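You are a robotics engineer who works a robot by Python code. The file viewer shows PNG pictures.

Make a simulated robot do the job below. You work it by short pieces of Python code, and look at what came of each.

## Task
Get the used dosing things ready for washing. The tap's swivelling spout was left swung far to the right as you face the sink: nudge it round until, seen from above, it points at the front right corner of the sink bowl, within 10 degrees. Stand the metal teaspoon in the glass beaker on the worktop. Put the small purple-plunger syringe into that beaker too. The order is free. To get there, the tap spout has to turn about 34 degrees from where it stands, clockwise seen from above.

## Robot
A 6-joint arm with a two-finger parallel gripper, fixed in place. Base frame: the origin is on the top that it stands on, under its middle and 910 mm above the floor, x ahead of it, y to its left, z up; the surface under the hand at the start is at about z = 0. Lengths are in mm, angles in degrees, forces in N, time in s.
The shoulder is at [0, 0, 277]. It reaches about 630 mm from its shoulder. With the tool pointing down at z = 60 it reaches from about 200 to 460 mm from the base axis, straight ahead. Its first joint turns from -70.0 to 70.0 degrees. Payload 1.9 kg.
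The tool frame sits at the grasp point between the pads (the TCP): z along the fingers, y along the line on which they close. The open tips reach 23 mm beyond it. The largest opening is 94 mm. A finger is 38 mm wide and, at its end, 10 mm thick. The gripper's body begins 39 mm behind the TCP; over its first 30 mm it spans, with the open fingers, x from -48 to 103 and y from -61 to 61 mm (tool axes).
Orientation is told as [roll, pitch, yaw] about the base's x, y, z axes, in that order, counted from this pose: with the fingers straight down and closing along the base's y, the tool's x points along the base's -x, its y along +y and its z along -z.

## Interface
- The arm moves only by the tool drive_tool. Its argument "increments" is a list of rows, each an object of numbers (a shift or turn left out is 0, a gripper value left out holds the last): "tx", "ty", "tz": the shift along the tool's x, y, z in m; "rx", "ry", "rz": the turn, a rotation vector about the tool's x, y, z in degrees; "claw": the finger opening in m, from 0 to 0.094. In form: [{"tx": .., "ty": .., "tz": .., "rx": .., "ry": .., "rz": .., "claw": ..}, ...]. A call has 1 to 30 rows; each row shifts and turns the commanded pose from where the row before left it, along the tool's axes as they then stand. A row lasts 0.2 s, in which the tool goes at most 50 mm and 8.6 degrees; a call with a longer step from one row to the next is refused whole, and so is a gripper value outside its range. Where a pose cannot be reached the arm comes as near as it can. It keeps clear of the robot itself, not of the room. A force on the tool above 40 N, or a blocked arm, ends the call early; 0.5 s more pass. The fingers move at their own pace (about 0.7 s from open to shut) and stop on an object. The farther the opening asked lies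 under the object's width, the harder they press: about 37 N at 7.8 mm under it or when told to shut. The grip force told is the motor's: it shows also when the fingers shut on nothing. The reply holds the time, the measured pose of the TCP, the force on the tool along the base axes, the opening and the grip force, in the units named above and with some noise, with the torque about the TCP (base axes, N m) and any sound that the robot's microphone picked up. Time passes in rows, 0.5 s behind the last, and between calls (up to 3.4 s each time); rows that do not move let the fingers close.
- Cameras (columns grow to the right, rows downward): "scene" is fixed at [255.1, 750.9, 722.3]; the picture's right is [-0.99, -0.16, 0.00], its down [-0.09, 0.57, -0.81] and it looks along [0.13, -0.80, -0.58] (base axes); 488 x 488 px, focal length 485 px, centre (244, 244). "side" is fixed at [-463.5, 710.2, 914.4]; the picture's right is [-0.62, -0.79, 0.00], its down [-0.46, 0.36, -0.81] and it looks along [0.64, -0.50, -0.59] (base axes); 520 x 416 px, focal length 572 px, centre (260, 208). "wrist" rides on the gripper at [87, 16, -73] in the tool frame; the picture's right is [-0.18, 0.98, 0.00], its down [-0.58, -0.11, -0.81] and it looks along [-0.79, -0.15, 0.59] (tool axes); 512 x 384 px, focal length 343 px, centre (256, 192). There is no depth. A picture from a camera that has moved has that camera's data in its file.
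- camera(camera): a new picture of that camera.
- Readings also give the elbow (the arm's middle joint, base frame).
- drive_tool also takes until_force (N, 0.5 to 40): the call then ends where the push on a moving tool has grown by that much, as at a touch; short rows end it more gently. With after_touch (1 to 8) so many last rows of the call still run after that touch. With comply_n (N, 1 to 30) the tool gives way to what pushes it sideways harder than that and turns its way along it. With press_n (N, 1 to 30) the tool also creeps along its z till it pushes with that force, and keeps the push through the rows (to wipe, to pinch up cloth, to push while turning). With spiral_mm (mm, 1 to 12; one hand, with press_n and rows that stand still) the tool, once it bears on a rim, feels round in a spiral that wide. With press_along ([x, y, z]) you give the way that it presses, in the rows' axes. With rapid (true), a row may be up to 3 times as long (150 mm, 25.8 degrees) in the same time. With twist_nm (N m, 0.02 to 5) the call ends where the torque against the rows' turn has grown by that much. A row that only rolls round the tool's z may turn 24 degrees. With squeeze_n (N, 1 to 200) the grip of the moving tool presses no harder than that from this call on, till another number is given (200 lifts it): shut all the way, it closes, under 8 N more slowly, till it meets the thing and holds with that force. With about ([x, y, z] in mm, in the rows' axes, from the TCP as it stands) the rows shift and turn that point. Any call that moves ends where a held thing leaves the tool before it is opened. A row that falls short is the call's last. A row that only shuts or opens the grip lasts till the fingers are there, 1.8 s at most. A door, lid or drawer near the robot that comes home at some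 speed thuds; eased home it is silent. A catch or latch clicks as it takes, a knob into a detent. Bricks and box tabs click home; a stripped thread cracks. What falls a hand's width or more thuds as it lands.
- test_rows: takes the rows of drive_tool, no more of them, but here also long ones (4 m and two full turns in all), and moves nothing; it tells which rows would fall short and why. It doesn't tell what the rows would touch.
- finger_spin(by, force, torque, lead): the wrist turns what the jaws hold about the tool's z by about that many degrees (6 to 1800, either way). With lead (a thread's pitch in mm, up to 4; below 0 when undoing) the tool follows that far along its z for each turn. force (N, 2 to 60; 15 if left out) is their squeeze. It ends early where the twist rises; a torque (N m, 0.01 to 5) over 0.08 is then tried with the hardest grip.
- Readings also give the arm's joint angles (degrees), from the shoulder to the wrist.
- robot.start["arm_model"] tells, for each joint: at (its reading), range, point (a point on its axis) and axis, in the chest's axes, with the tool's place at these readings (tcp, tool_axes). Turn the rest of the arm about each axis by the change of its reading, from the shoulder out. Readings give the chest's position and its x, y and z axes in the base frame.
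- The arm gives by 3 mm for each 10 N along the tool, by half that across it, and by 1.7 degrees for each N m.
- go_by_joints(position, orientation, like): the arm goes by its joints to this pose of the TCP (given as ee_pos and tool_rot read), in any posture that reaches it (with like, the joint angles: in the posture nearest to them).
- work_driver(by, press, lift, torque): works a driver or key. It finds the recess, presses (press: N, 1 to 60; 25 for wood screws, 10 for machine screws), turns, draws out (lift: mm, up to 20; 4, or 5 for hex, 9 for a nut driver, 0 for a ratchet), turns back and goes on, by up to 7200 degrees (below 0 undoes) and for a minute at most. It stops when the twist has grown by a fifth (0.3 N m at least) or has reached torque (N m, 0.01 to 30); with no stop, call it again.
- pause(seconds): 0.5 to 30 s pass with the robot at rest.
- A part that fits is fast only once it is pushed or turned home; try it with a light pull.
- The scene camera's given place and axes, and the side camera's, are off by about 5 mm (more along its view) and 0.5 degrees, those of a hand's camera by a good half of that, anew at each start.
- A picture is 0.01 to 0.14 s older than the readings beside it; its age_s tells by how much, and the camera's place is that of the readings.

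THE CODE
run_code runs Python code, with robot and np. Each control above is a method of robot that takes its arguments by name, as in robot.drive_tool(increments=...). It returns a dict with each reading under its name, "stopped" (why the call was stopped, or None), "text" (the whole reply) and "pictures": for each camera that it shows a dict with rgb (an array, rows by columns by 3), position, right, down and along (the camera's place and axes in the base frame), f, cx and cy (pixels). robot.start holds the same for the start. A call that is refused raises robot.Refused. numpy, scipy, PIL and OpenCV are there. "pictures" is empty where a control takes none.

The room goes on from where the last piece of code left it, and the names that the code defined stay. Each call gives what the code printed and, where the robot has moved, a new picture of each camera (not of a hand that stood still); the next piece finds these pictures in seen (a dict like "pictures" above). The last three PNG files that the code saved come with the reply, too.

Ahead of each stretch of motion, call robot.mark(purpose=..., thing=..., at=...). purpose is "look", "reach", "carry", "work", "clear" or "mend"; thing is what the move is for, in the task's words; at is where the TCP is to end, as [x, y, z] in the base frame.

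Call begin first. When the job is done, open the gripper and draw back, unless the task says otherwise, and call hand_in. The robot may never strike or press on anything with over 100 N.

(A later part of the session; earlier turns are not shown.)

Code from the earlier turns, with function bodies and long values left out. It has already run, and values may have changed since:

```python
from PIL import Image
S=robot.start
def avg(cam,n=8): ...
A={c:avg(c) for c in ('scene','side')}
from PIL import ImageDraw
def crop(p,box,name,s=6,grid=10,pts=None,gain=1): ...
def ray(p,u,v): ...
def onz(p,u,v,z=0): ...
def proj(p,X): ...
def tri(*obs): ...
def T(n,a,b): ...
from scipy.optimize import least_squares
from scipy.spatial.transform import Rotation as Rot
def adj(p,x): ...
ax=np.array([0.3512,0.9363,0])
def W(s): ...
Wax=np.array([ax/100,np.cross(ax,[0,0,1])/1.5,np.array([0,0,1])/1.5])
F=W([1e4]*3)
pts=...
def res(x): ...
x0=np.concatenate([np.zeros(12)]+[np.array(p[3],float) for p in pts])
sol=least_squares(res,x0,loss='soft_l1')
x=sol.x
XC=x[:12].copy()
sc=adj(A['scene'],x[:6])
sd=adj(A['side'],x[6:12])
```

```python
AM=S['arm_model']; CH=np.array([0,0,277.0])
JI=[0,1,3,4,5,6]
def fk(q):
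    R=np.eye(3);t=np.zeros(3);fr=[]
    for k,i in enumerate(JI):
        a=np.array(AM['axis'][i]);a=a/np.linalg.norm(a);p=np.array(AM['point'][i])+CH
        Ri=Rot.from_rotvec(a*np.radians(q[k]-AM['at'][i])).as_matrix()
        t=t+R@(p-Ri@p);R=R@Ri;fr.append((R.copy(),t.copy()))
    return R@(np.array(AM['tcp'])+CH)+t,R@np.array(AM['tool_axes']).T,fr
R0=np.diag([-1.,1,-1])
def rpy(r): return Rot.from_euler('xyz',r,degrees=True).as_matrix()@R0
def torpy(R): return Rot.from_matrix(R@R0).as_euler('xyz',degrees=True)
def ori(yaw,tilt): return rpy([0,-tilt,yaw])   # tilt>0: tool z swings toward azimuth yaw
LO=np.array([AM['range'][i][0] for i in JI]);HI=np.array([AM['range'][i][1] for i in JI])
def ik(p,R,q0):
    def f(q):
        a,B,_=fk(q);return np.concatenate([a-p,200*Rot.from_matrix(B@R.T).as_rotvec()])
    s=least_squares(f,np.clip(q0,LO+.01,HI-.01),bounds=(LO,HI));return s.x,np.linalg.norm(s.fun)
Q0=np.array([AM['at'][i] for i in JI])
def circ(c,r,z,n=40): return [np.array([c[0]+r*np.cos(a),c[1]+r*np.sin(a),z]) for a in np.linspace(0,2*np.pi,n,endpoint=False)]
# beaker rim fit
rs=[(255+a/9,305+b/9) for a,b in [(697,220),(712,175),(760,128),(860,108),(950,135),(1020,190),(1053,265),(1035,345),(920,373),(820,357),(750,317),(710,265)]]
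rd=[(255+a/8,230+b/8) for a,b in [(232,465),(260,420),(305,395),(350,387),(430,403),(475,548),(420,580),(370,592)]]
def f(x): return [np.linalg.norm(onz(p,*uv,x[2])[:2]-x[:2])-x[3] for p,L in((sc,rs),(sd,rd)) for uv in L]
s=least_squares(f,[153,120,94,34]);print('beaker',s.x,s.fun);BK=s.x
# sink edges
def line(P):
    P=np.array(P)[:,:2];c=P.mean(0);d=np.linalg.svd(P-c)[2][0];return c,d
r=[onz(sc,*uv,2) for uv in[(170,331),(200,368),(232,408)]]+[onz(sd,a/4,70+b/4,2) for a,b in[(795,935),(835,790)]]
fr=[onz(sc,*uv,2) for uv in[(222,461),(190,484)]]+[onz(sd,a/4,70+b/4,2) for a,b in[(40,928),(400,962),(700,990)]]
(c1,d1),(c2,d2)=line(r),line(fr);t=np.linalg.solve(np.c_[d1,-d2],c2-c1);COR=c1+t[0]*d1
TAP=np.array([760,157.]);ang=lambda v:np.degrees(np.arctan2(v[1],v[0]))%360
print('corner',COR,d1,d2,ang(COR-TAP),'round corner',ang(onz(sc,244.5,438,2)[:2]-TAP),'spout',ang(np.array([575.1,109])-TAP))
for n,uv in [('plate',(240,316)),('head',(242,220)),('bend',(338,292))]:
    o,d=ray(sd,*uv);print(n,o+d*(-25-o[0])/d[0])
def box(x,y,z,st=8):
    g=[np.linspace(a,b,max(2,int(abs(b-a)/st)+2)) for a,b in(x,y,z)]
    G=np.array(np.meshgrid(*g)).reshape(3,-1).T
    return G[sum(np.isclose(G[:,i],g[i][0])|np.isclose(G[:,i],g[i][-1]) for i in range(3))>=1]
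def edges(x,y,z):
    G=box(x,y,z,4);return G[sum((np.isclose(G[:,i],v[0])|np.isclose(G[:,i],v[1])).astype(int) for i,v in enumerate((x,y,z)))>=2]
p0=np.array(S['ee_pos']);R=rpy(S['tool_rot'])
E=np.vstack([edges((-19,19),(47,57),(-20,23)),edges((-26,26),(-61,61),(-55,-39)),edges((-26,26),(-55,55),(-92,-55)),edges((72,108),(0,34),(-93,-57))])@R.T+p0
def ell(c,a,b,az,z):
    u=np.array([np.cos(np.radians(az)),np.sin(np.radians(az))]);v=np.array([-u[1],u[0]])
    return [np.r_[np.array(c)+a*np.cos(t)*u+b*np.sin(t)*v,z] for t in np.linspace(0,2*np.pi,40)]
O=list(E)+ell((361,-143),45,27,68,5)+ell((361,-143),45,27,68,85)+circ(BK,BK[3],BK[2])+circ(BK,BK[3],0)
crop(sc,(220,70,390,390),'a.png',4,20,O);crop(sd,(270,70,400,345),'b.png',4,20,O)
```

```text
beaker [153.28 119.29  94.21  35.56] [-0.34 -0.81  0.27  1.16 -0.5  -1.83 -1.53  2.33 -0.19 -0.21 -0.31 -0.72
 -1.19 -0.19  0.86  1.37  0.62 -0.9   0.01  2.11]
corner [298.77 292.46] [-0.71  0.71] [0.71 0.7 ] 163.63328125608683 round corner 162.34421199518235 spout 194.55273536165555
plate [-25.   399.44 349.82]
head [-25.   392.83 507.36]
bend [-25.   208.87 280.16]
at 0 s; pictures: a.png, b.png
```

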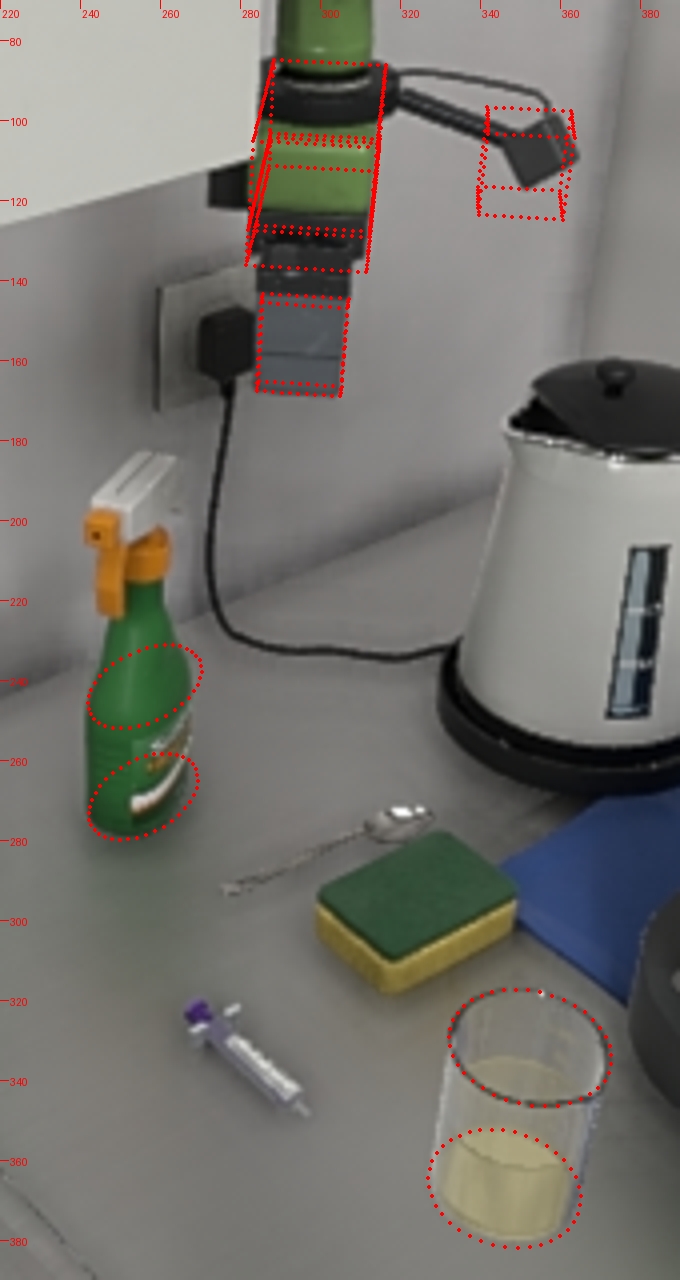

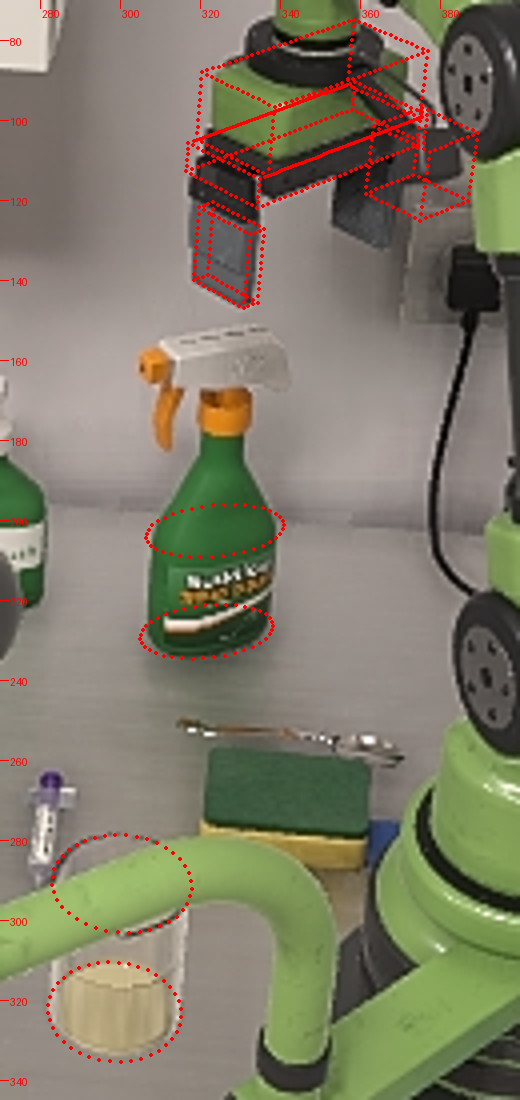

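```python
from scipy.spatial.transform import Slerp
from scipy.interpolate import PchipInterpolator, CubicSpline
def cyl(r,z0,z1): return np.array([q for z in np.arange(z0,z1+1,8) for q in circ((0,0),r,z,20)])
BODY=np.vstack([box((-25,25),(-61,61),(-57,-39)),box((-26,26),(-55,55),(-90,-57)),box((-48,-26),(-20,20),(-80,-52)),cyl(32,-112,-90),cyl(24,-190,-112)])
CAM=np.vstack([box((72,108),(0,34),(-97,-60)),np.linspace([30,5,-98],[80,15,-76],8)])
def fing(g): return np.vstack([box((-19,19),(s*g/2,s*(g/2+t)),z,4) for s in(1,-1) for t,z in((11,(5,23)),(16,(-39,5)))])
def sdbox(P,c,h,az):
    a=np.radians(az);M=np.array([[np.cos(a),np.sin(a),0],[-np.sin(a),np.cos(a),0],[0,0,1]])
    q=np.abs((P-c)@M.T)-h;return np.linalg.norm(np.maximum(q,0),axis=1)+np.minimum(q.max(1),0)
def sdcyl(P,c,r,z0,z1):
    q=np.c_[np.linalg.norm(P[:,:2]-c,axis=1)-r,np.abs(P[:,2]-(z0+z1)/2)-(z1-z0)/2];return np.linalg.norm(np.maximum(q,0),axis=1)+np.minimum(q.max(1),0)
def sdcap(P,a,b,r):
    a=np.array(a,float);b=np.array(b,float);t=np.clip((P-a)@(b-a)/((b-a)@(b-a)),0,1);return np.linalg.norm(P-a-t[:,None]*(b-a),axis=1)-r
U=np.array([.7071,.7071,0]);Wv=np.array([.7071,-.7071,0])
def sdbk(P):
    return np.hypot(np.linalg.norm(P[:,:2]-BK[:2],axis=1)-34,np.maximum(P[:,2]-BK[2],0))-1.5
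OB={'table':lambda P:P[:,2],
'cab':lambda P:sdbox(P,np.array([298,60,471+350])+U*500+Wv*170,np.array([500,170,350]),45),
'spray':lambda P:np.min([sdcyl(P,(361+k*6.7,-143+k*16.7),27,0,140) for k in(-1,0,1)]+[sdbox(P,np.array([364,-137,190]),np.array([52,16,48]),68)],0),
'soap':lambda P:sdcyl(P,(488,-63),42,0,165),
'kettle':lambda P:sdcyl(P,(105,-269),88,0,245),
'sponge':lambda P:sdbox(P,np.array([200,-54,14]),np.array([48,33,15]),45),
'beaker':sdbk,
'base':lambda P:np.min([sdcyl(P,(0,0),95,0,50),sdcyl(P,(0,0),75,0,170),sdcyl(P,(0,0),55,0,320)],0),
'mast':lambda P:np.min([sdcap(P,(-28,0,135),(-28,205,135),28),sdcap(P,(-28,185,135),(-28,200,290),20),sdcap(P,(-28,200,290),(-28,400,350),20),sdcap(P,(-28,400,350),(-28,400,510),60)],0)}
def clear(q,g):
    p,R,fr=fk(q);el=fr[1][0]@(np.array(AM['point'][3])+CH)+fr[1][1];f5=fr[2][0]@(np.array(AM['point'][4])+CH)+fr[2][1];w=p-167*R[:,2]
    parts={'fing':(fing(g)@R.T+p,0),'body':(BODY@R.T+p,0),'cam':(CAM@R.T+p,0),'upper':(np.linspace(CH,el,12)[5:],35),'elbow':(el[None],55),'fore':(np.vstack([np.linspace(el,f5,4),np.linspace(f5,w,8)]),36),'wrist':(w[None],48)}
    out={}
    for n,f in OB.items():
        d={k:float(f(P).min()-r) for k,(P,r) in parts.items() if not(n=='base' and k=='upper')};k=min(d,key=d.get);out[n]=(round(d[k]),k)
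    return out
def chk(n,p,R,g,q0):
    q,e=ik(np.array(p,float),R,q0);print(n,q.round(0),round(e,1),{k:v for k,v in clear(q,g).items() if v[0]<45});return q
def hv(az): return np.array([np.cos(np.radians(az)),np.sin(np.radians(az)),0])
q=chk('start',S['ee_pos'],ori(0,0),94,Q0)
q=chk('pre',(280,-86,90),ori(33.7,0),35,q)
q=chk('grasp',(280,-86,24),ori(33.7,0),35,q)
chk('grasp10',(282,-85,27),ori(33.7,-10),35,q)
chk('grasp20',(284,-84,29),ori(33.7,-20),35,q)
q=chk('mid',(240,20,200),ori(75,25),6,q)
B=np.array([BK[0],BK[1],0])
for az in(110,125,140,160,180):
    q1=chk('over%d'%az,B+[0,0,205]+15*hv(az),ori(az,58),6,q);q1=chk('in%d'%az,B+[0,0,117],ori(az,58),14,q1)
for t in(0,20,35):q2=chk('syr135 %d'%t,(292,50,30),ori(135,t),35,q1)
for az in(180,210,240):chk('syr in %d'%az,B+[0,0,105],ori(az-180,-50),20,q2)
for t in(20,35,45):q2=chk('syr-45 %d'%t,(292,50,31),ori(-45,-t),35,Q0)
for t in(60,75,85,90,95):
    chk('tap0 %d'%t,(570,75,235),ori(10,t),0,np.array([-10,70,50,0,-20,0]));chk('tap1 %d'%t,(572,195,235),ori(18,t),0,np.array([-10,70,50,0,-20,0]))
```

```text
start [ 21.  16.  82. -30.  98. -51.] 0.0 {}
pre [ 17.  46. 114.  -6.  23. -57.] 0.0 {'spray': (6, 'body'), 'sponge': (41, 'fing')}
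grasp [ 17.  60. 111.  -3.  11. -54.] 0.0 {'table': (1, 'fing'), 'spray': (6, 'body'), 'sponge': (10, 'fing')}
grasp10 [ 13.  61. 104. -25.  27. -36.] 0.0 {'table': (1, 'fing'), 'spray': (-2, 'body'), 'sponge': (10, 'fing')}
grasp20 [  9.  64.  95. -34.  44. -34.] 0.0 {'table': (1, 'fing'), 'spray': (-6, 'body'), 'sponge': (11, 'fing')}
mid [  12.   18.  131.   33.   44. -136.] 0.0 {}
over110 [  -5.   23.  139.   40.   71. -172.] 33.1 {}
in110 [  -4.   45.  129.   40.   62. -172.] 65.4 {'beaker': (8, 'fing')}
over125 [  -9.   26.  131.   27.   77. -172.] 35.1 {}
in125 [  -8.   48.  123.   28.   66. -172.] 59.4 {'beaker': (4, 'fing')}
over140 [ -15.   29.  125.   16.   82. -172.] 42.0 {}
in140 [ -13.   50.  117.   18.   70. -172.] 58.2 {'beaker': (6, 'fing')}
over160 [ -23.   32.  119.    4.   87. -172.] 57.9 {}
in160 [ -21.   52.  112.    6.   74. -172.] 64.0 {'beaker': (4, 'fing')}
over180 [ -32.   34.  117.   -7.   88. -172.] 78.2 {}
in180 [ -30.   53.  110.   -5.   75. -172.] 75.5 {'beaker': (-1, 'fing')}
syr135 0 [ -10.   59.  110.   -3.   13. -129.] 0.0 {'table': (7, 'fing'), 'spray': (43, 'cam')}
syr135 20 [  -2.   64.   97.   14.   42. -167.] 0.0 {'table': (2, 'fing'), 'spray': (30, 'cam'), 'sponge': (42, 'body')}
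syr135 35 [   1.   70.   83.    8.   65. -172.] 13.2 {'table': (-1, 'fing'), 'spray': (26, 'cam'), 'sponge': (40, 'body')}
syr in 180 [-23.  56. 108.  -2.  76. -15.] 0.0 {'beaker': (1, 'fing')}
syr in 210 [-35.  58. 103. -20.  82. -22.] 0.0 {'beaker': (1, 'fing')}
syr in 240 [-47.  57. 105. -34.  80. -27.] 0.0 {'beaker': (1, 'fing')}
syr-45 20 [-2. 63. 97. 14. 42. 14.] 0.0 {'table': (3, 'fing'), 'sponge': (42, 'body')}
syr-45 35 [ 3. 71. 84. 10. 66.  2.] 0.0 {'table': (1, 'fing'), 'spray': (18, 'wrist'), 'sponge': (36, 'body')}
syr-45 45 [ 5. 77. 74.  5. 82. -4.] 0.0 {'table': (1, 'fing'), 'spray': (2, 'wrist'), 'soap': (26, 'wrist'), 'sponge': (32, 'body')}
tap0 60 [ -7.  61.  54.  28.   7. -33.] 0.0 {}
tap1 60 [-19.  76.  20.  -9.  28.  -4.] 0.0 {}
tap0 75 [ -7.  61.  66.  -2. -26.  14.] 0.0 {}
tap1 75 [-19.  70.  46.   9. -12.  -2.] 0.0 {}
tap0 85 [ -6.  64.  68.   5. -43.  16.] 0.0 {}
tap1 85 [-19.  72.  49.  10. -31.   6.] 0.0 {}
tap0 90 [ -6.  66.  68.   8. -51.  17.] 0.0 {}
tap1 90 [-19.  74.  49.  12. -38.   8.] 0.0 {}
tap0 95 [ -6.  69.  66.  11. -59.  19.] 0.0 {}
tap1 95 [-19.  77.  47.  14. -45.  10.] 0.0 {}
at 0 s; pictures: none, as the robot has not moved
```

```python
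cur={'p':np.array(S['ee_pos'],float),'R':rpy(S['tool_rot']),'g':94.,'q':Q0.copy()}
def path(wps,v=36,w=7.5,start=None,ease=True):
    # wps: (p,R,g); smooth spline, returns list of poses, one per row
    st=start or cur
    Ps=np.array([st['p']]+[np.array(a[0],float) for a in wps]);Rs=Rot.from_matrix([st['R']]+[a[1] for a in wps]);G=[st['g']]+[a[2] for a in wps]
    d=[max(np.linalg.norm(Ps[i+1]-Ps[i])/v,np.degrees((Rs[i].inv()*Rs[i+1]).magnitude())/w,.3) for i in range(len(wps))]
    t=np.r_[0,np.cumsum(d)];fp=PchipInterpolator(t,Ps) if len(t)>2 else (lambda s:np.array([np.interp(s,t,Ps[:,i]) for i in range(3)]).T);fr=Slerp(t,Rs)
    s=np.linspace(0,t[-1],400);pp=fp(s);rr=fr(s)
    c=np.r_[0,np.cumsum(np.maximum(np.linalg.norm(np.diff(pp,axis=0),axis=1)/v,np.degrees((rr[:-1].inv()*rr[1:]).magnitude())/w)+1e-9)]
    n=max(1,int(np.ceil(c[-1]+(1.3 if ease else 0))));k=np.ones(n)
    if ease and n>2: k[0]=.5;k[-1]=.4;k[-2]=min(k[-2],.8)
    u=np.clip(np.interp(np.cumsum(k)/k.sum()*c[-1],c,s),0,t[-1])
    return [(fp(a),fr(a).as_matrix(),float(np.interp(a,t,G))) for a in u]
def rows(L,claw=True):
    p,R=cur['p'],cur['R'];out=[]
    for a,Bm,g in L:
        d=R.T@(a-p)/1000;r=np.degrees(Rot.from_matrix(R.T@Bm).as_rotvec())
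        o=dict(tx=d[0],ty=d[1],tz=d[2],rx=r[0],ry=r[1],rz=r[2])
        if claw:o['claw']=min(max(g,0),94)/1000
        out.append({k:float(x) for k,x in o.items()});p,R=a,Bm
    return out
def sim(L,q=None,verbose=False,g=None):
    q=cur['q'] if q is None else q;best={};me=0;dq=np.zeros(6)
    for i,(p,R,gg) in enumerate(L):
        q1,e=ik(p,R,q);dq=np.maximum(dq,abs(q1-q));q=q1;me=max(me,e);c=clear(q,gg if g is None else g)
        for k,x in c.items():
            if k not in best or x[0]<best[k][0]:best[k]=x+(i,)
        if verbose:print(i,p.round(0),q.round(0))
    print(len(L),'rows err',round(me,1),'dq',dq.round(0),'q',q.round(0),{k:x for k,x in best.items() if x[0]<45})
    return {'p':L[-1][0],'R':L[-1][1],'g':L[-1][2],'q':q}
def sync(r):
    cur['p']=np.array(r['ee_pos'],float);cur['R']=rpy(r['tool_rot']);cur['q']=np.array(r['joint angles'])[JI]
def go(L,claw=True,**k):
    global last
    r=robot.drive_tool(increments=rows(L,claw),**k);last=r;sync(r);cur['g']=L[-1][2]
    print(r['text']);print('stopped',r['stopped'],'off',cur['p']-L[-1][0],np.degrees(Rot.from_matrix(cur['R']@L[-1][1].T).as_rotvec()))
    if not r['stopped'] and np.linalg.norm(cur['p']-L[-1][0])<2.5: cur['p'],cur['R']=L[-1][0].copy(),L[-1][1].copy()
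    return r
Rg=ori(-45,-32)
FL=np.array([301,41,0.]);corner=FL+15*hv(135)+[0,0,1.5];Pg=corner-Rg@np.array([-19,0,23]);print(Pg)
L1=path([((283,0,215),ori(-25,-16),60),(Pg+[0,0,50],Rg,40)])
s1=sim(L1);s2=sim(path([(Pg,Rg,34)],start=s1),s1['q'])
s3=sim(path([(Pg+[-8,8,60],ori(-48,-24),14),((215,100,175),ori(-78,10),14),(B+[0,0,175],ori(-105,43),14)],start=s2),s2['q'],True)
s4=sim(path([(B+[0,0,108],ori(-105,43),14)],start=s3),s3['q'])
s5=sim(path([(B+[5,0,150],ori(-107,38),20),((235,0,140),ori(-130,15),30),((270,-92,85),ori(-146.3,0),30)],start=s4),s4['q'],True)
s6=sim(path([((277,-88,24),ori(-146.3,0),30)],start=s5),s5['q'])
s7=sim(path([((265,-80,90),ori(-143,-3),6),((220,30,200),ori(-100,-35),6),(B+[0,0,215],ori(-55,-65),6)],start=s6),s6['q'],True)
print(robot.test_rows(increments=rows(L1))['text'])
```

```text
[287.62  54.38  31.07]
11 rows err 0.0 dq [ 4.  6.  5.  6.  4. 10.] q [ 1. 59. 93.  9. 65.  6.] {'cab': (29, 'wrist', 3), 'spray': (29, 'wrist', 10)}
3 rows err 0.0 dq [0. 4. 2. 2. 3. 1.] q [ 1. 68. 89. 12. 60.  4.] {'table': (1, 'fing', 2), 'spray': (29, 'wrist', 0), 'sponge': (37, 'body', 2)}
0 [286.  56.  48.] [ 1. 64. 93. 13. 57.  7.]
1 [281.  61.  83.] [ -1.  54. 101.  13.  53.  12.]
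2 [274.  67. 107.] [ -4.  47. 108.  13.  47.  23.]
3 [265.  73. 127.] [ -8.  40. 114.  10.  42.  36.]
4 [255.  80. 144.] [-12.  34. 119.   5.  38.  52.]
5 [243.  86. 159.] [-18.  29. 122.  -4.  37.  70.]
6 [231.  93. 169.] [-23.  25. 125. -14.  37.  89.]
7 [219.  98. 174.] [-29.  24. 127. -24.  38. 107.]
8 [209. 103. 175.] [-35.  24. 126. -31.  44. 120.]
9 [198. 107. 175.] [-39.  26. 125. -35.  51. 128.]
10 [187. 110. 175.] [-43.  29. 122. -37.  58. 134.]
11 [177. 114. 175.] [-46.  31. 120. -39.  66. 139.]
12 [166. 117. 175.] [-49.  34. 117. -40.  73. 142.]
13 [158. 118. 175.] [-51.  37. 115. -40.  79. 144.]
14 [153. 119. 175.] [-51.  38. 114. -40.  82. 145.]
15 rows err 0.0 dq [ 6.  9.  8. 10.  8. 19.] q [-51.  38. 114. -40.  82. 145.] {'table': (19, 'fing', 0), 'spray': (35, 'wrist', 0)}
4 rows err 0.0 dq [0. 5. 1. 1. 6. 4.] q [-51.  51. 113. -37.  67. 154.] {'beaker': (5, 'fing', 3)}
0 [154. 119. 125.] [-51.  47. 115. -37.  69. 153.]
1 [159. 119. 150.] [-49.  40. 117. -36.  70. 150.]
2 [171. 106. 149.] [-43.  37. 119. -34.  63. 152.]
3 [189.  80. 148.] [-34.  35. 122. -33.  56. 152.]
4 [207.  52. 146.] [-24.  34. 124. -33.  50. 151.]
5 [223.  23. 143.] [-15.  33. 124. -31.  45. 147.]
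6 [238.  -6. 139.] [ -5.  34. 123. -28.  40. 141.]
7 [250. -35. 127.] [  3.  36. 122. -23.  33. 138.]
8 [260. -61. 109.] [ 11.  40. 120. -17.  26. 133.]
9 [267. -82.  93.] [ 16.  44. 118. -10.  22. 127.]
10 [270. -92.  85.] [ 19.  46. 117.  -5.  20. 122.]
11 rows err 0.0 dq [10.  7.  3.  7.  7.  6.] q [ 19.  46. 117.  -5.  20. 122.] {'spray': (12, 'body', 10), 'sponge': (36, 'fing', 10), 'beaker': (13, 'fing', 0)}
4 rows err 0.0 dq [0. 5. 2. 1. 4. 1.] q [ 18.  59. 111.  -3.  11. 126.] {'table': (1, 'fing', 3), 'spray': (7, 'body', 3), 'sponge': (11, 'fing', 2)}
0 [274. -87.  41.] [ 18.  56. 114.   0.  12. 122.]
1 [268. -83.  75.] [ 18.  47. 119.   5.  14. 114.]
2 [262. -76. 102.] [ 19.  41. 123.  15.  17.  97.]
3 [256. -65. 124.] [ 20.  36. 126.  26.  22.  79.]
4 [250. -51. 143.] [ 21.  31. 129.  31.  27.  66.]
5 [244. -34. 161.] [ 20.  27. 131.  34.  33.  55.]
6 [238. -16. 175.] [ 20.  23. 132.  36.  38.  46.]
7 [232.   2. 187.] [ 19.  21. 134.  38.  43.  38.]
8 [226.  19. 196.] [ 18.  20. 135.  40.  48.  29.]
9 [218.  33. 201.] [ 17.  20. 136.  40.  53.  21.]
10 [211.  46. 204.] [ 16.  21. 136.  37.  59.  17.]
11 [203.  59. 207.] [ 15.  23. 135.  35.  65.  12.]
12 [194.  71. 210.] [ 13.  25. 134.  32.  70.   7.]
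13 [185.  83. 212.] [ 11.  27. 133.  30.  75.   2.]
14 [175.  95. 213.] [  8.  29. 133.  28.  79.  -3.]
15 [166. 106. 215.] [  5.  31. 132.  26.  83.  -8.]
16 [157. 115. 215.] [  3.  33. 131.  25.  87. -12.]
17 [153. 119. 215.] [  1.  35. 131.  24.  88. -14.]
18 rows err 0.0 dq [ 3.  8.  5. 11.  6. 18.] q [  1.  35. 131.  24.  88. -14.] {'table': (18, 'fing', 0), 'spray': (11, 'body', 0), 'sponge': (13, 'fing', 0)}
every row is in reach
at 0 s; pictures: scene, wrist, side
```

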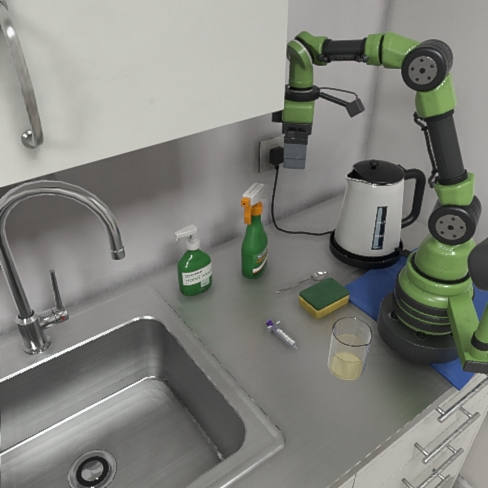

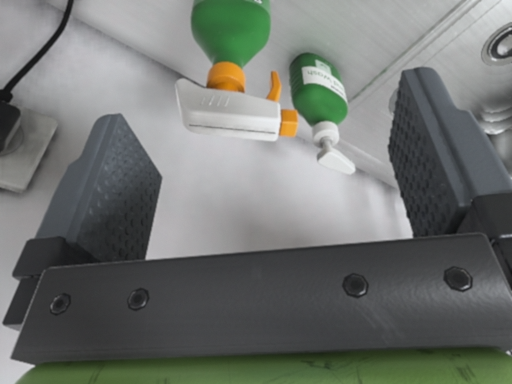

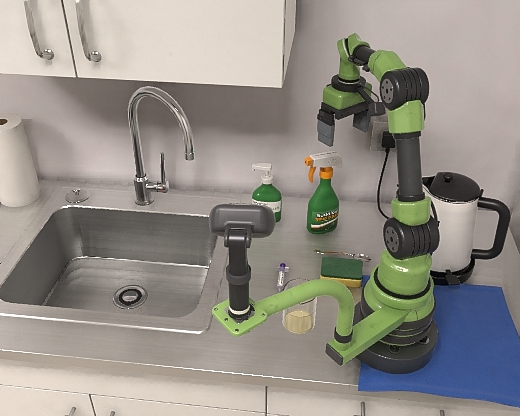

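```python
W0=avg('wrist',4)
L1=path([((275,-25,220),ori(-22,-14),60),(Pg+[0,0,42],Rg,36)])
sim(L1)
robot.mark(purpose='reach',thing='small purple-plunger syringe',at=[float(a) for a in Pg])
r=go(L1)
W1=avg('wrist',4);r1=robot.camera(camera='wrist');print(r1['text'])
def fixed(n=5): return adj(avg('scene',n),XC[:6]),adj(avg('side',n),XC[6:])
sc1,sd1=fixed()
SY=[np.array([309,33,7.4]),np.array([301,41,7.5]),np.array([257,85,7.8]),np.array([249,93,7.8])]
crop(W1,(0,0,512,384),'a.png',2,20,SY+[cur['p']+cur['R']@np.array([a,b,23]) for a in(-19,19) for b in(-18,18)])
crop(sc1,(215,230,335,360),'b.png',7,10,[cur['p']+cur['R']@np.array([a,b,23]) for a in(-19,19) for b in(-18,28)])
```

```text
11 rows err 0.0 dq [ 3.  7.  6.  5.  5. 10.] q [ 1. 60. 92.  9. 64.  5.] {'table': (43, 'fing', 10), 'spray': (28, 'wrist', 8)}
time: 3.0
ee_pos: [288.0, 54.2, 72.3]
tool_rot: [0.2, 31.9, -45.0]
wrist_force: [0.2, -0.1, -0.5]
torque: [0.04, 0.01, 0.0]
finger_gap: 34.8
grip_force: 0.0
joint angles: [1.4, 60.4, 0.0, 92.3, 9.6, 63.9, 5.4]
elbow: [238.2, -5.5, 385.7]
joints allow a turn about the tool's z of: [160.0, -170.0]
chest position: [0.2, -0.3, 277.2]
chest axes: [[1.0, 0.0, 0.0], [0.0, 1.0, 0.0], [0.0, 0.0, 1.0]]
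stopped None off [ 0.38 -0.18 -0.77] [ 0.05 -0.19 -0.11]
taken
at 3 s; pictures: scene, wrist, side, a.png, b.png
```

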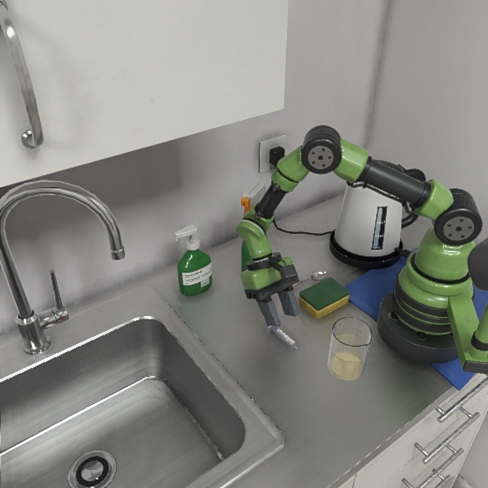

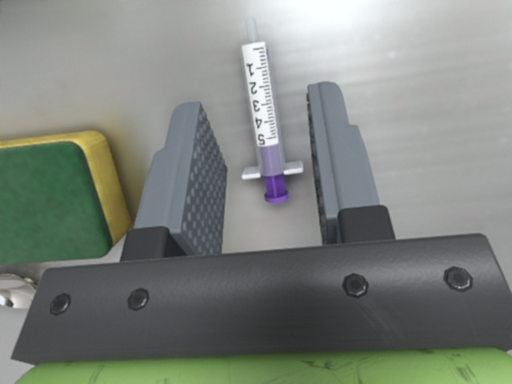

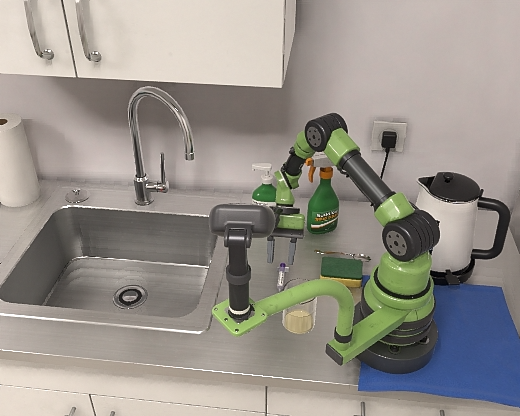

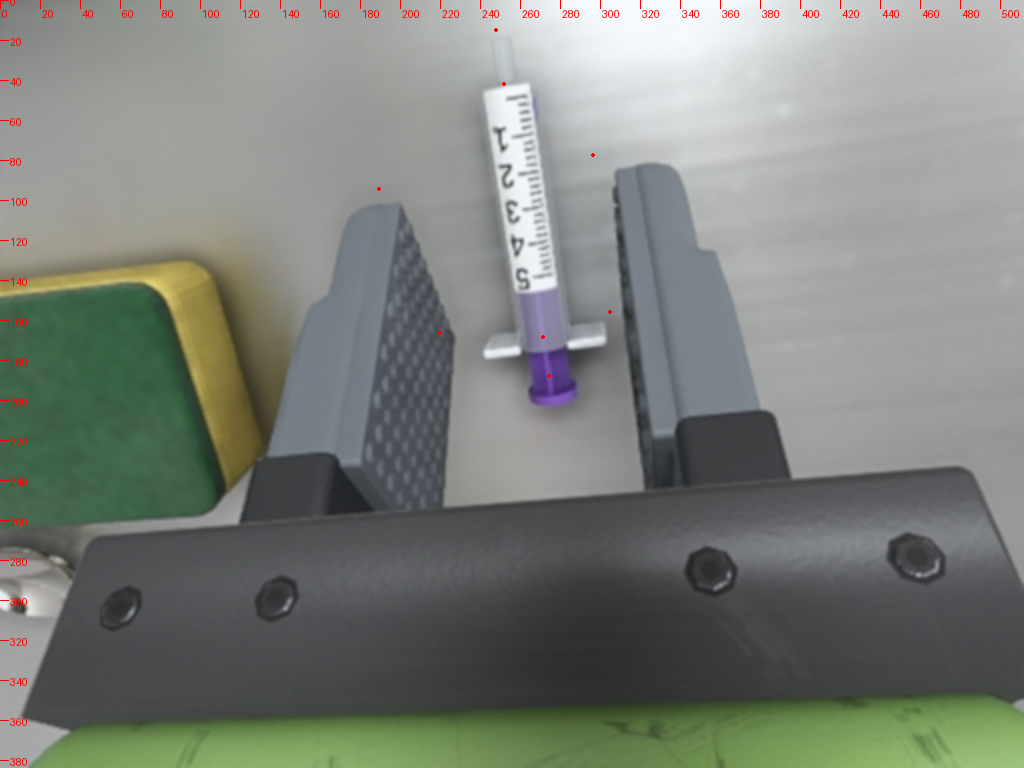

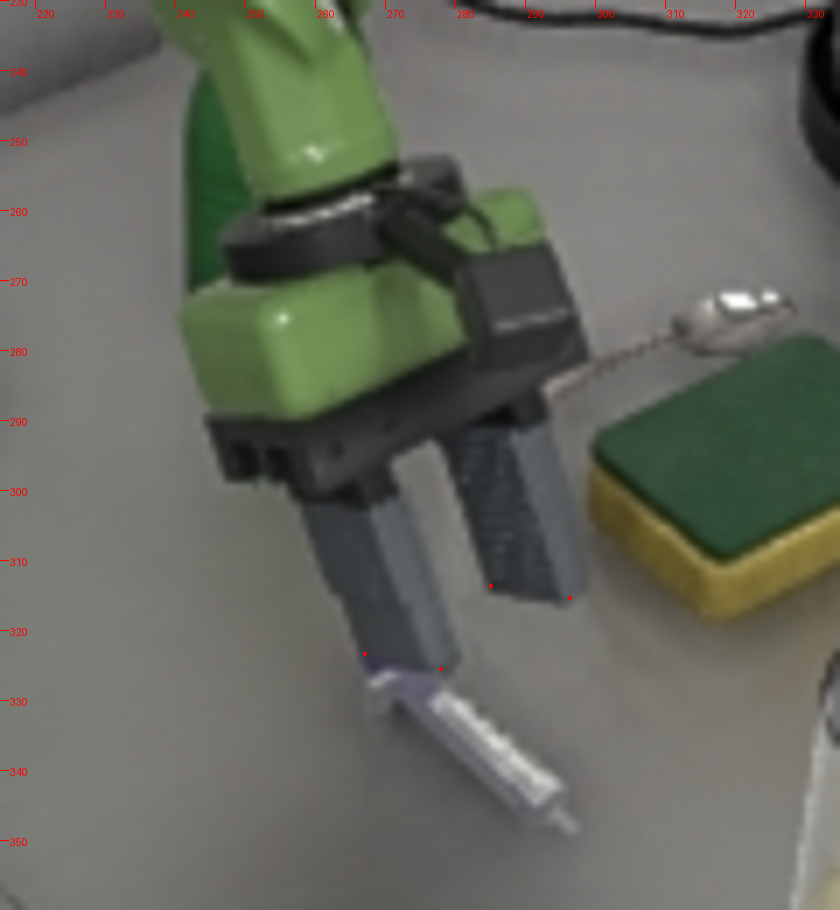

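```python
PW0=(np.array(S['ee_pos']),rpy(S['tool_rot']));PW1=(np.array(last['ee_pos']),rpy(last['tool_rot']))
def totool(w,P):
    p,R=P;q=dict(w);q['position']=R.T@(w['position']-p)
    for k in('right','down','along'):q[k]=R.T@w[k]
    return q
def toworld(w,P,rgb=None):
    p,R=P;q=dict(w);q['position']=R@w['position']+p
    for k in('right','down','along'):q[k]=R@w[k]
    if rgb is not None:q['rgb']=rgb
    return q
WT=totool(W1,PW1);print(WT['position'],totool(W0,PW0)['position'])
fo=[((19,-17.4,23),(201,102)),((-19,-17.4,23),(227.5,168)),((19,17.4,23),(307,85)),((19,-47,23),(121,113.5)),((-19,-47,23),(162,177)),((19,47,23),(402,70.5)),((-19,47,23),(388,148))]
def f(x):
    w=adj(WT,x[:6]);return np.concatenate([x[:3]/3,x[3:6]/.3,x[6:]/1.5]+[(proj(w,np.array(a)-[np.sign(a[0])*x[6],0,0])-b)/1. for a,b in fo])
s=least_squares(f,np.zeros(7));print(s.x,s.fun[7:]);WC=adj(WT,s.x[:6])
w1=toworld(WC,PW1,W1['rgb'])
for n,uv,z in[('flange top',(272.7,170),14.5),('flL',(242,176),14.5),('flR',(303,169),14.5),('plunger',(276.5,195),7.4),('barrel end top',(253.5,43.5),14),('tip',(251,19),8)]:print(n,onz(w1,*uv,z))
print(tri((w1,276.5,195),(sc,269,322.5),(sd,282.8,264.6)),tri((w1,251,19),(sc,297.3,348.5)))
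print(onz(w1,78,143,28))
crop(w1,(200,0,340,220),'a.png',5,10,SY)
```

```text
[ 87.93  17.36 -72.42] [ 87.8   16.73 -73.37]
[-0.06 -3.05  2.44 -0.01 -0.    0.02  1.33] [ 0.99 -0.65  0.66  0.24 -1.24  0.22 -0.21  0.46 -0.45 -0.53  0.03 -0.24
  0.23  0.45]
flange top [297.62  42.16  14.5 ]
flL [287.14  30.    14.5 ]
flR [309.25  51.78  14.5 ]
plunger [308.89  29.95   7.4 ]
barrel end top [255.68  83.89  14.  ]
tip [248.33  91.15   8.  ]
(array([310. ,  31. ,   7.4]), [1.5, 0.9, 1.1]) (array([247.6,  91.2,   3.7]), [0.1, 0.1])
[214.42   0.65  28.  ]
at 3 s; pictures: a.png
```

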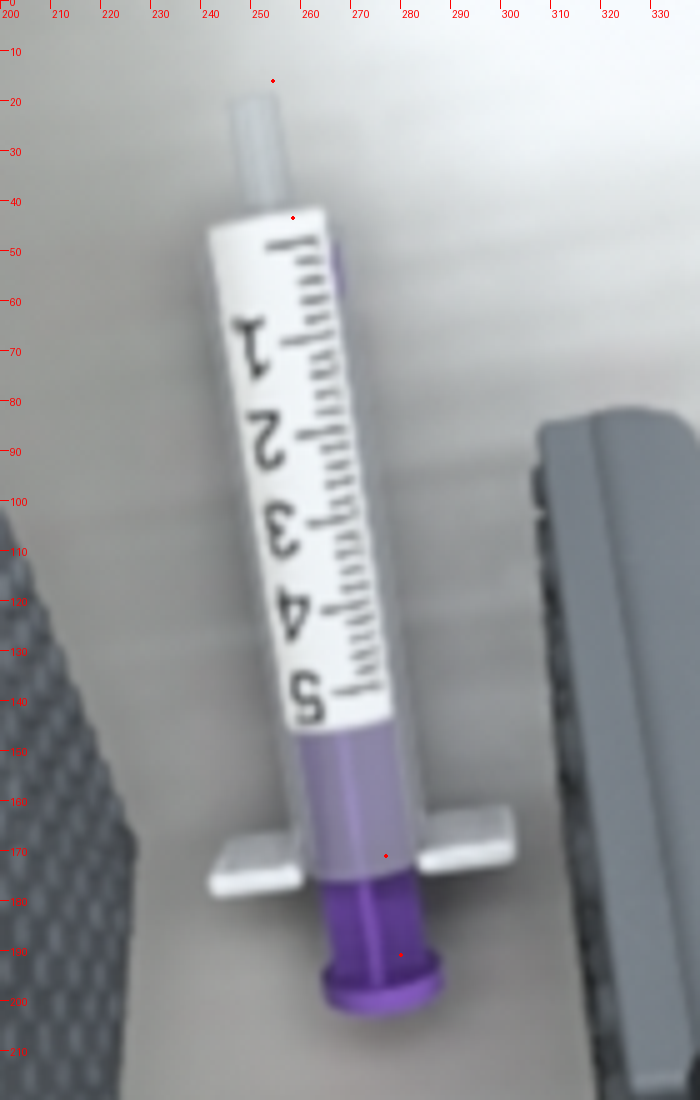

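```python
FL=np.array([299,41.3,0.]);corner=FL+14*hv(135)+[0,0,1.7];Pg=corner-Rg@np.array([-19,0,23]);print(Pg)
robot.mark(purpose='reach',thing='small purple-plunger syringe',at=[float(a) for a in Pg])
L=[(Pg+[0,0,z],Rg,g) for z,g in((26,32),(11,28),(3,28),(0,28),(0,28),(0,0))]
r=go(L,squeeze_n=22)
sc1,sd1=fixed()
crop(sc1,(235,270,335,370),'b.png',8,10)
```

```text
[286.33  53.97  31.27]
time: 5.4
ee_pos: [287.7, 55.7, 30.6]
tool_rot: [0.2, 31.9, -45.0]
wrist_force: [0.6, 0.4, 0.6]
mean force: [0.03, 0.13, 0.18]
torque: [0.0, 0.01, 0.0]
finger_gap: 12.8
grip_force: 21.5
joint angles: [1.4, 68.2, 0.0, 89.0, 12.7, 59.1, 4.2]
elbow: [249.1, -6.3, 351.4]
joints allow a turn about the tool's z of: [160.0, -170.0]
chest position: [0.2, -0.3, 277.2]
chest axes: [[1.0, 0.0, 0.0], [0.0, 1.0, 0.0], [0.0, 0.0, 1.0]]
stopped None off [ 1.37  1.73 -0.67] [ 0.05 -0.19 -0.11]
at 5 s; pictures: scene, wrist, side, b.png
```

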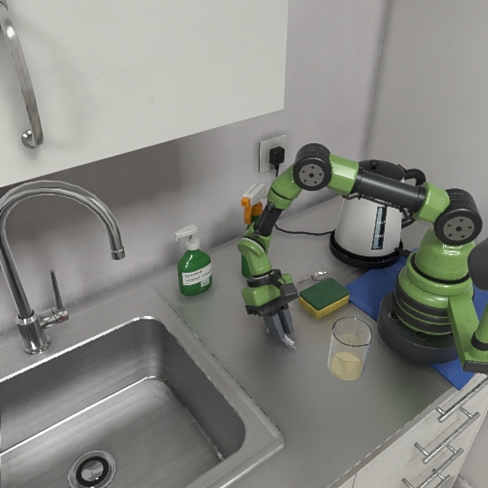

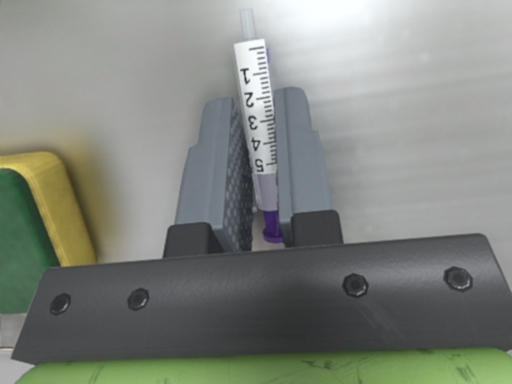

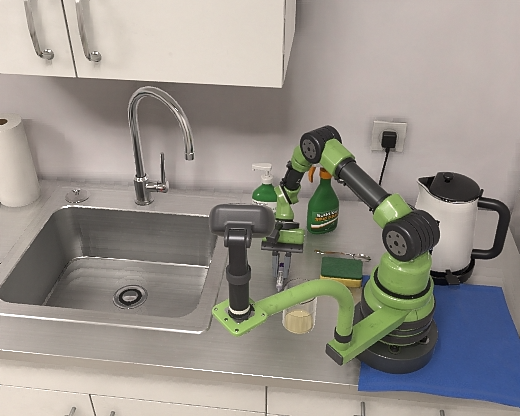

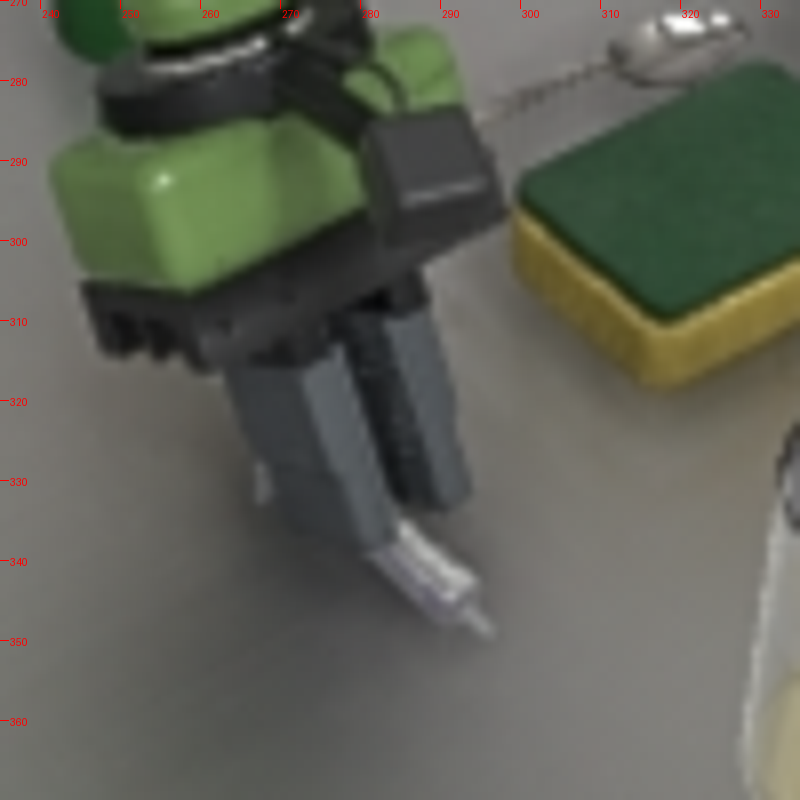

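```python
pm,Rm=np.array(last['ee_pos']),rpy(last['tool_rot'])
sy_tip=Rm.T@(np.array([249.5,92.5,6])-pm);sy_end=Rm.T@(np.array([310.5,31.5,7])-pm);sy_tip[1]=sy_end[1]=0;print(sy_tip,sy_end)
Hh=np.vstack([fing(21),BODY,CAM])
def sdw(P): return np.hypot(np.linalg.norm(P[:,:2]-BK[:2],axis=1)-33.5,np.maximum(P[:,2]-BK[2],0))-1.5
for ph in(20,28,35,43,50,58):
    R=ori(-105,ph);best=None
    for h in np.arange(-16,12,1.):
        for z in np.arange(135,70,-1.):
            if sdw(Hh@R.T+B+h*hv(-105)+[0,0,z]).min()<5.5:break
        z+=1
        if best is None or z<best[1]:best=(h,z)
    p=best[0]*hv(-105)+[0,0,best[1]];a=p+R@sy_tip;b=p+R@sy_end
    print(ph,best,'tip',round(a@hv(-105)),round(a[2]),'end',round(b@hv(-105)),round(b[2]))
```

```text
[32.02  0.   48.91] [-40.69   0.     2.47]
20 (np.float64(-3.0), np.float64(116.0)) tip -16 59 end 36 128
28 (np.float64(-4.0), np.float64(115.0)) tip -9 57 end 33 132
35 (np.float64(0.0), np.float64(115.0)) tip 2 57 end 35 136
43 (np.float64(0.0), np.float64(116.0)) tip 10 58 end 31 142
50 (np.float64(1.0), np.float64(116.0)) tip 18 60 end 29 146
58 (np.float64(0.0), np.float64(116.0)) tip 25 63 end 24 149
at 5 s; pictures: none, as the robot has not moved
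```

```python
Ri=ori(-105,35)
cur['g']=0
L=path([(Pg+[-6,6,55],ori(-48,-25),0),((222,96,160),ori(-76,4),0),(B+[0,0,166],Ri,0)])
sim(L,g=14)
print([round(float(sdcyl(np.linspace(p+R@sy_tip,p+R@sy_end,12),BK[:2],36,0,95).min())) for p,R,g in L])
robot.mark(purpose='carry',thing='small purple-plunger syringe',at=[float(B[0]),float(B[1]),105.])
r=go(L,claw=False)
def wr(n=4):
    w=avg('wrist',n);return toworld(WC,(np.array(last['ee_pos']),rpy(last['tool_rot'])),w['rgb'])
w2=wr();sc1,sd1=fixed()
def pose(): return np.array(last['ee_pos']),rpy(last['tool_rot'])
pm,Rm=pose()
O=circ(BK,34,BK[2])+circ(BK,34,0)+[pm+Rm@sy_tip,pm+Rm@sy_end]
crop(w2,(0,0,512,384),'a.png',2,20,O);crop(sc1,(300,260,410,390),'b.png',7,10,O);crop(sd1,(245,220,345,345),'c.png',7,10,O)
```

```text
14 rows err 0.0 dq [ 6. 10.  8. 11.  7. 21.] q [-50.  35. 119. -36.  70. 149.] {'table': (19, 'fing', 0), 'spray': (34, 'wrist', 0), 'beaker': (40, 'fing', 11)}
[63, 61, 57, 52, 45, 38, 32, 25, 18, 13, 13, 12, 13, 13]
time: 8.7
ee_pos: [154.1, 119.6, 165.1]
tool_rot: [0.1, -34.8, -104.9]
wrist_force: [-0.1, -0.1, -0.3]
torque: [0.02, -0.02, -0.03]
finger_gap: 12.8
grip_force: 21.9
joint angles: [-49.9, 34.7, 0.0, 119.6, -35.7, 69.2, 148.6]
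elbow: [107.4, 127.6, 479.6]
joints allow a turn about the tool's z of: [20.0, -320.0]
chest position: [0.2, -0.3, 277.2]
chest axes: [[1.0, 0.0, 0.0], [0.0, 1.0, 0.0], [0.0, 0.0, 1.0]]
stopped None off [ 0.82  0.31 -0.9 ] [ 0.17 -0.13  0.16]
at 9 s; pictures: scene, wrist, side, a.png, b.png, c.png
```

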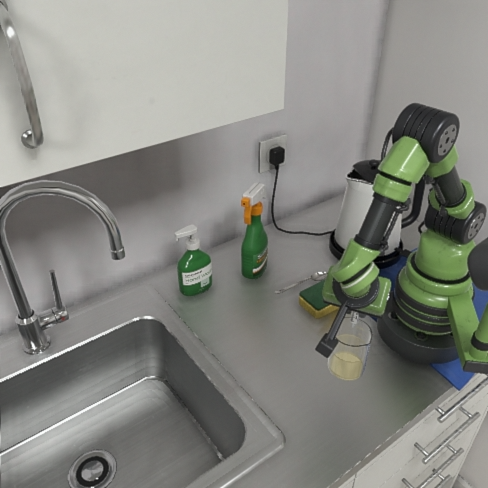

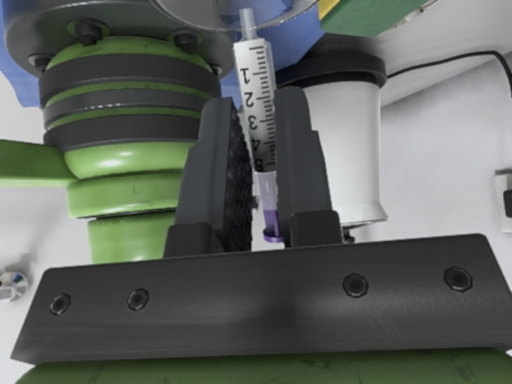

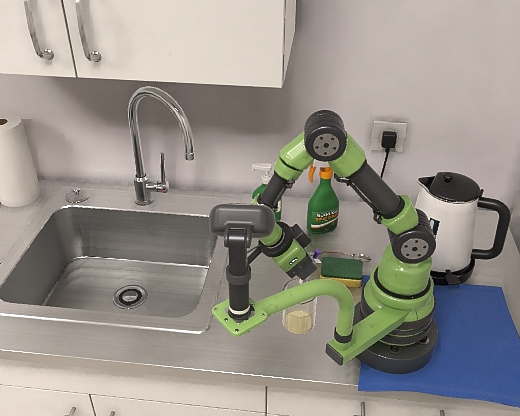

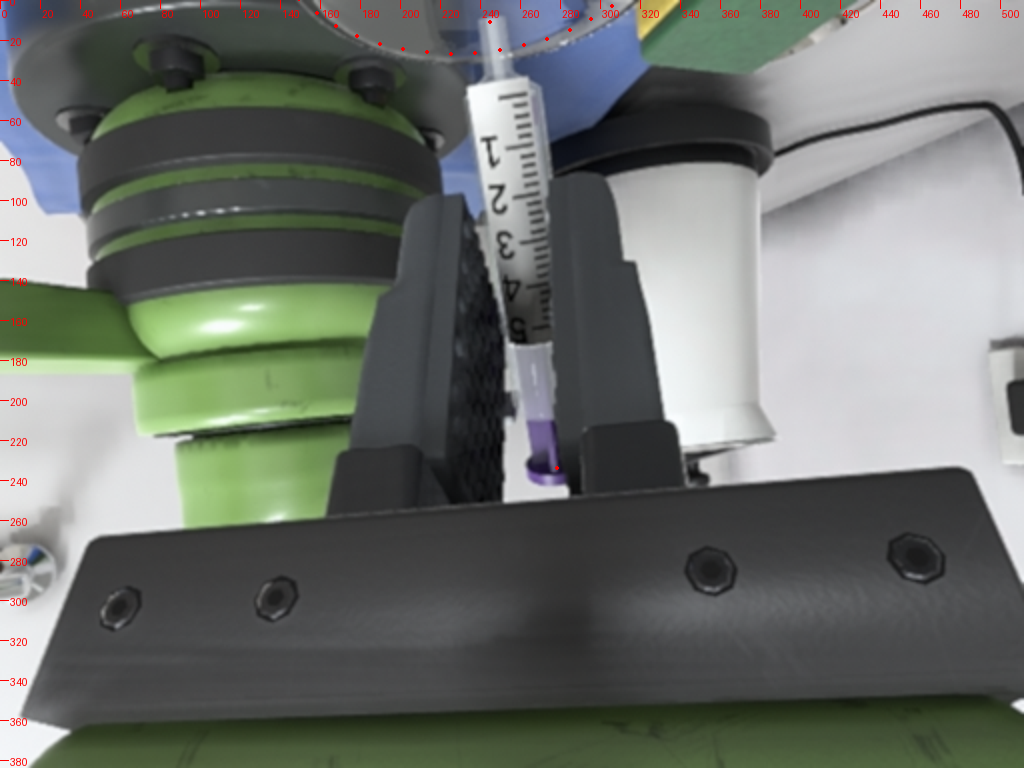

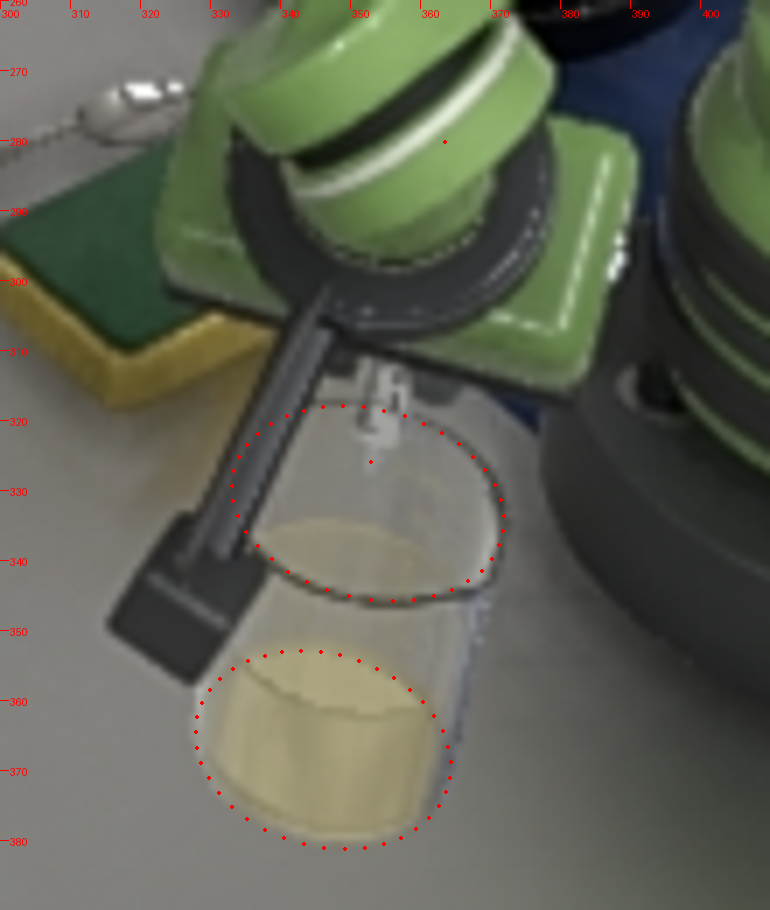

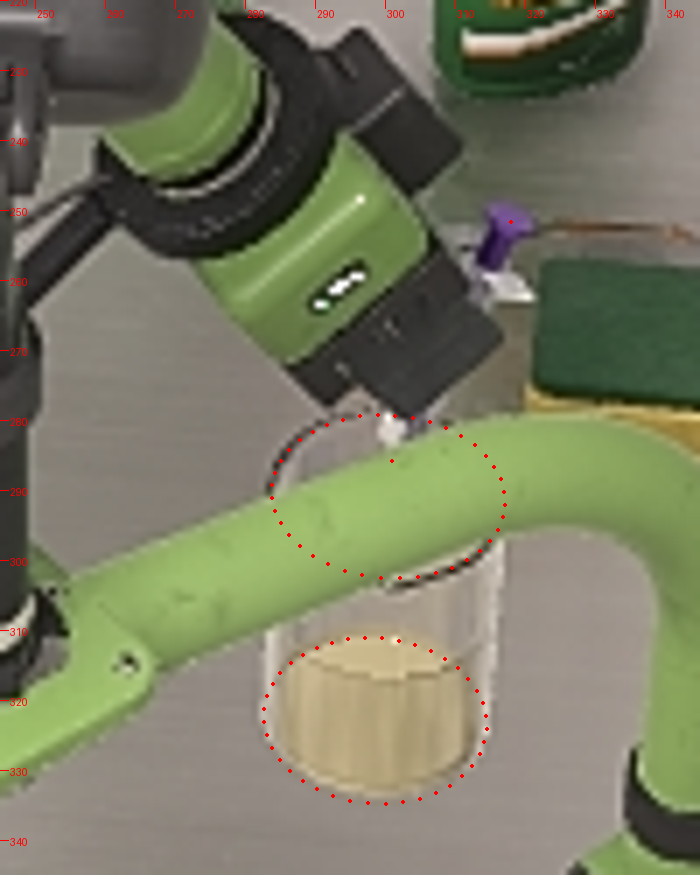

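```python
def fing(g):
    P=[]
    for z in np.arange(-39,23.1,2):
        t,w=(10.5,18.3) if z>5 else((13,19) if z>-24 else(16.5,19.5))
        for s in(1,-1):
            P+=[(a*w,s*(g/2+y),z) for a in(1,-1) for y in(0,t-3.5)]+[(a*(w-1.1),s*(g/2+t-1.1),z) for a in(1,-1)]+[(x,s*(g/2+t),z) for x in np.linspace(-w+3.5,w-3.5,7)]
    return np.array(P)
dd=(sy_tip-sy_end)/np.linalg.norm(sy_tip-sy_end);nn=np.cross(dd,[0,1,0]);ey=np.array([0,1.,0])
SYP=np.array([sy_end+dd*s+7.3*(np.cos(a)*nn+np.sin(a)*ey) for s in np.arange(0,77,3) for a in np.linspace(0,6.28,12)]+[sy_end+dd*15+a*5*nn+b*15.5*ey for a in(1,-1) for b in(1,-1)])
Hh=np.vstack([fing(19),BODY,CAM,SYP])
for cl in(3,4):
  for ph in(15,20,28,35,43,50):
    R=ori(-105,ph);best=None
    for h in np.arange(-16,12,1.):
        for z in np.arange(135,70,-1.):
            if sdw(Hh@R.T+B+h*hv(-105)+[0,0,z]).min()<cl:break
        z+=1
        if best is None or z<best[1]:best=(h,z)
    p=best[0]*hv(-105)+[0,0,best[1]];a=p+R@sy_tip;b=p+R@sy_end
    print(cl,ph,best,'tip',round(a@hv(-105)),round(a[2]),'end',round(b@hv(-105)),round(b[2]))
rw=[(152,2),(170,17),(200,28),(230,31),(270,26),(295,16),(315,4)]
def f(x): return [np.linalg.norm(onz(w2,*uv,94.2)[:2]-x[:2])-35.3 for uv in rw]
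s=least_squares(f,BK[:2]);print(s.x,s.fun)
crop(w2,(130,0,340,60),'a.png',5,10,circ(s.x,35.3,94.2))
```

```text
3 15 (np.float64(-4.0), np.float64(106.0)) tip -22 50 end 36 114
3 20 (np.float64(-4.0), np.float64(105.0)) tip -17 48 end 35 117
3 28 (np.float64(-4.0), np.float64(104.0)) tip -9 46 end 33 121
3 35 (np.float64(-5.0), np.float64(106.0)) tip -3 48 end 30 127
3 43 (np.float64(-3.0), np.float64(105.0)) tip 7 47 end 28 131
3 50 (np.float64(-2.0), np.float64(105.0)) tip 15 49 end 26 135
4 15 (np.float64(-5.0), np.float64(108.0)) tip -23 52 end 35 116
4 20 (np.float64(-4.0), np.float64(108.0)) tip -17 51 end 35 120
4 28 (np.float64(-5.0), np.float64(109.0)) tip -10 51 end 32 126
4 35 (np.float64(-5.0), np.float64(108.0)) tip -3 50 end 30 129
4 43 (np.float64(-3.0), np.float64(106.0)) tip 7 48 end 28 132
4 50 (np.float64(-2.0), np.float64(106.0)) tip 15 50 end 26 136
[153.63 116.31] [-0.38  0.12  0.1  -0.02  0.28 -0.26 -0.17]
at 9 s; pictures: a.png
```

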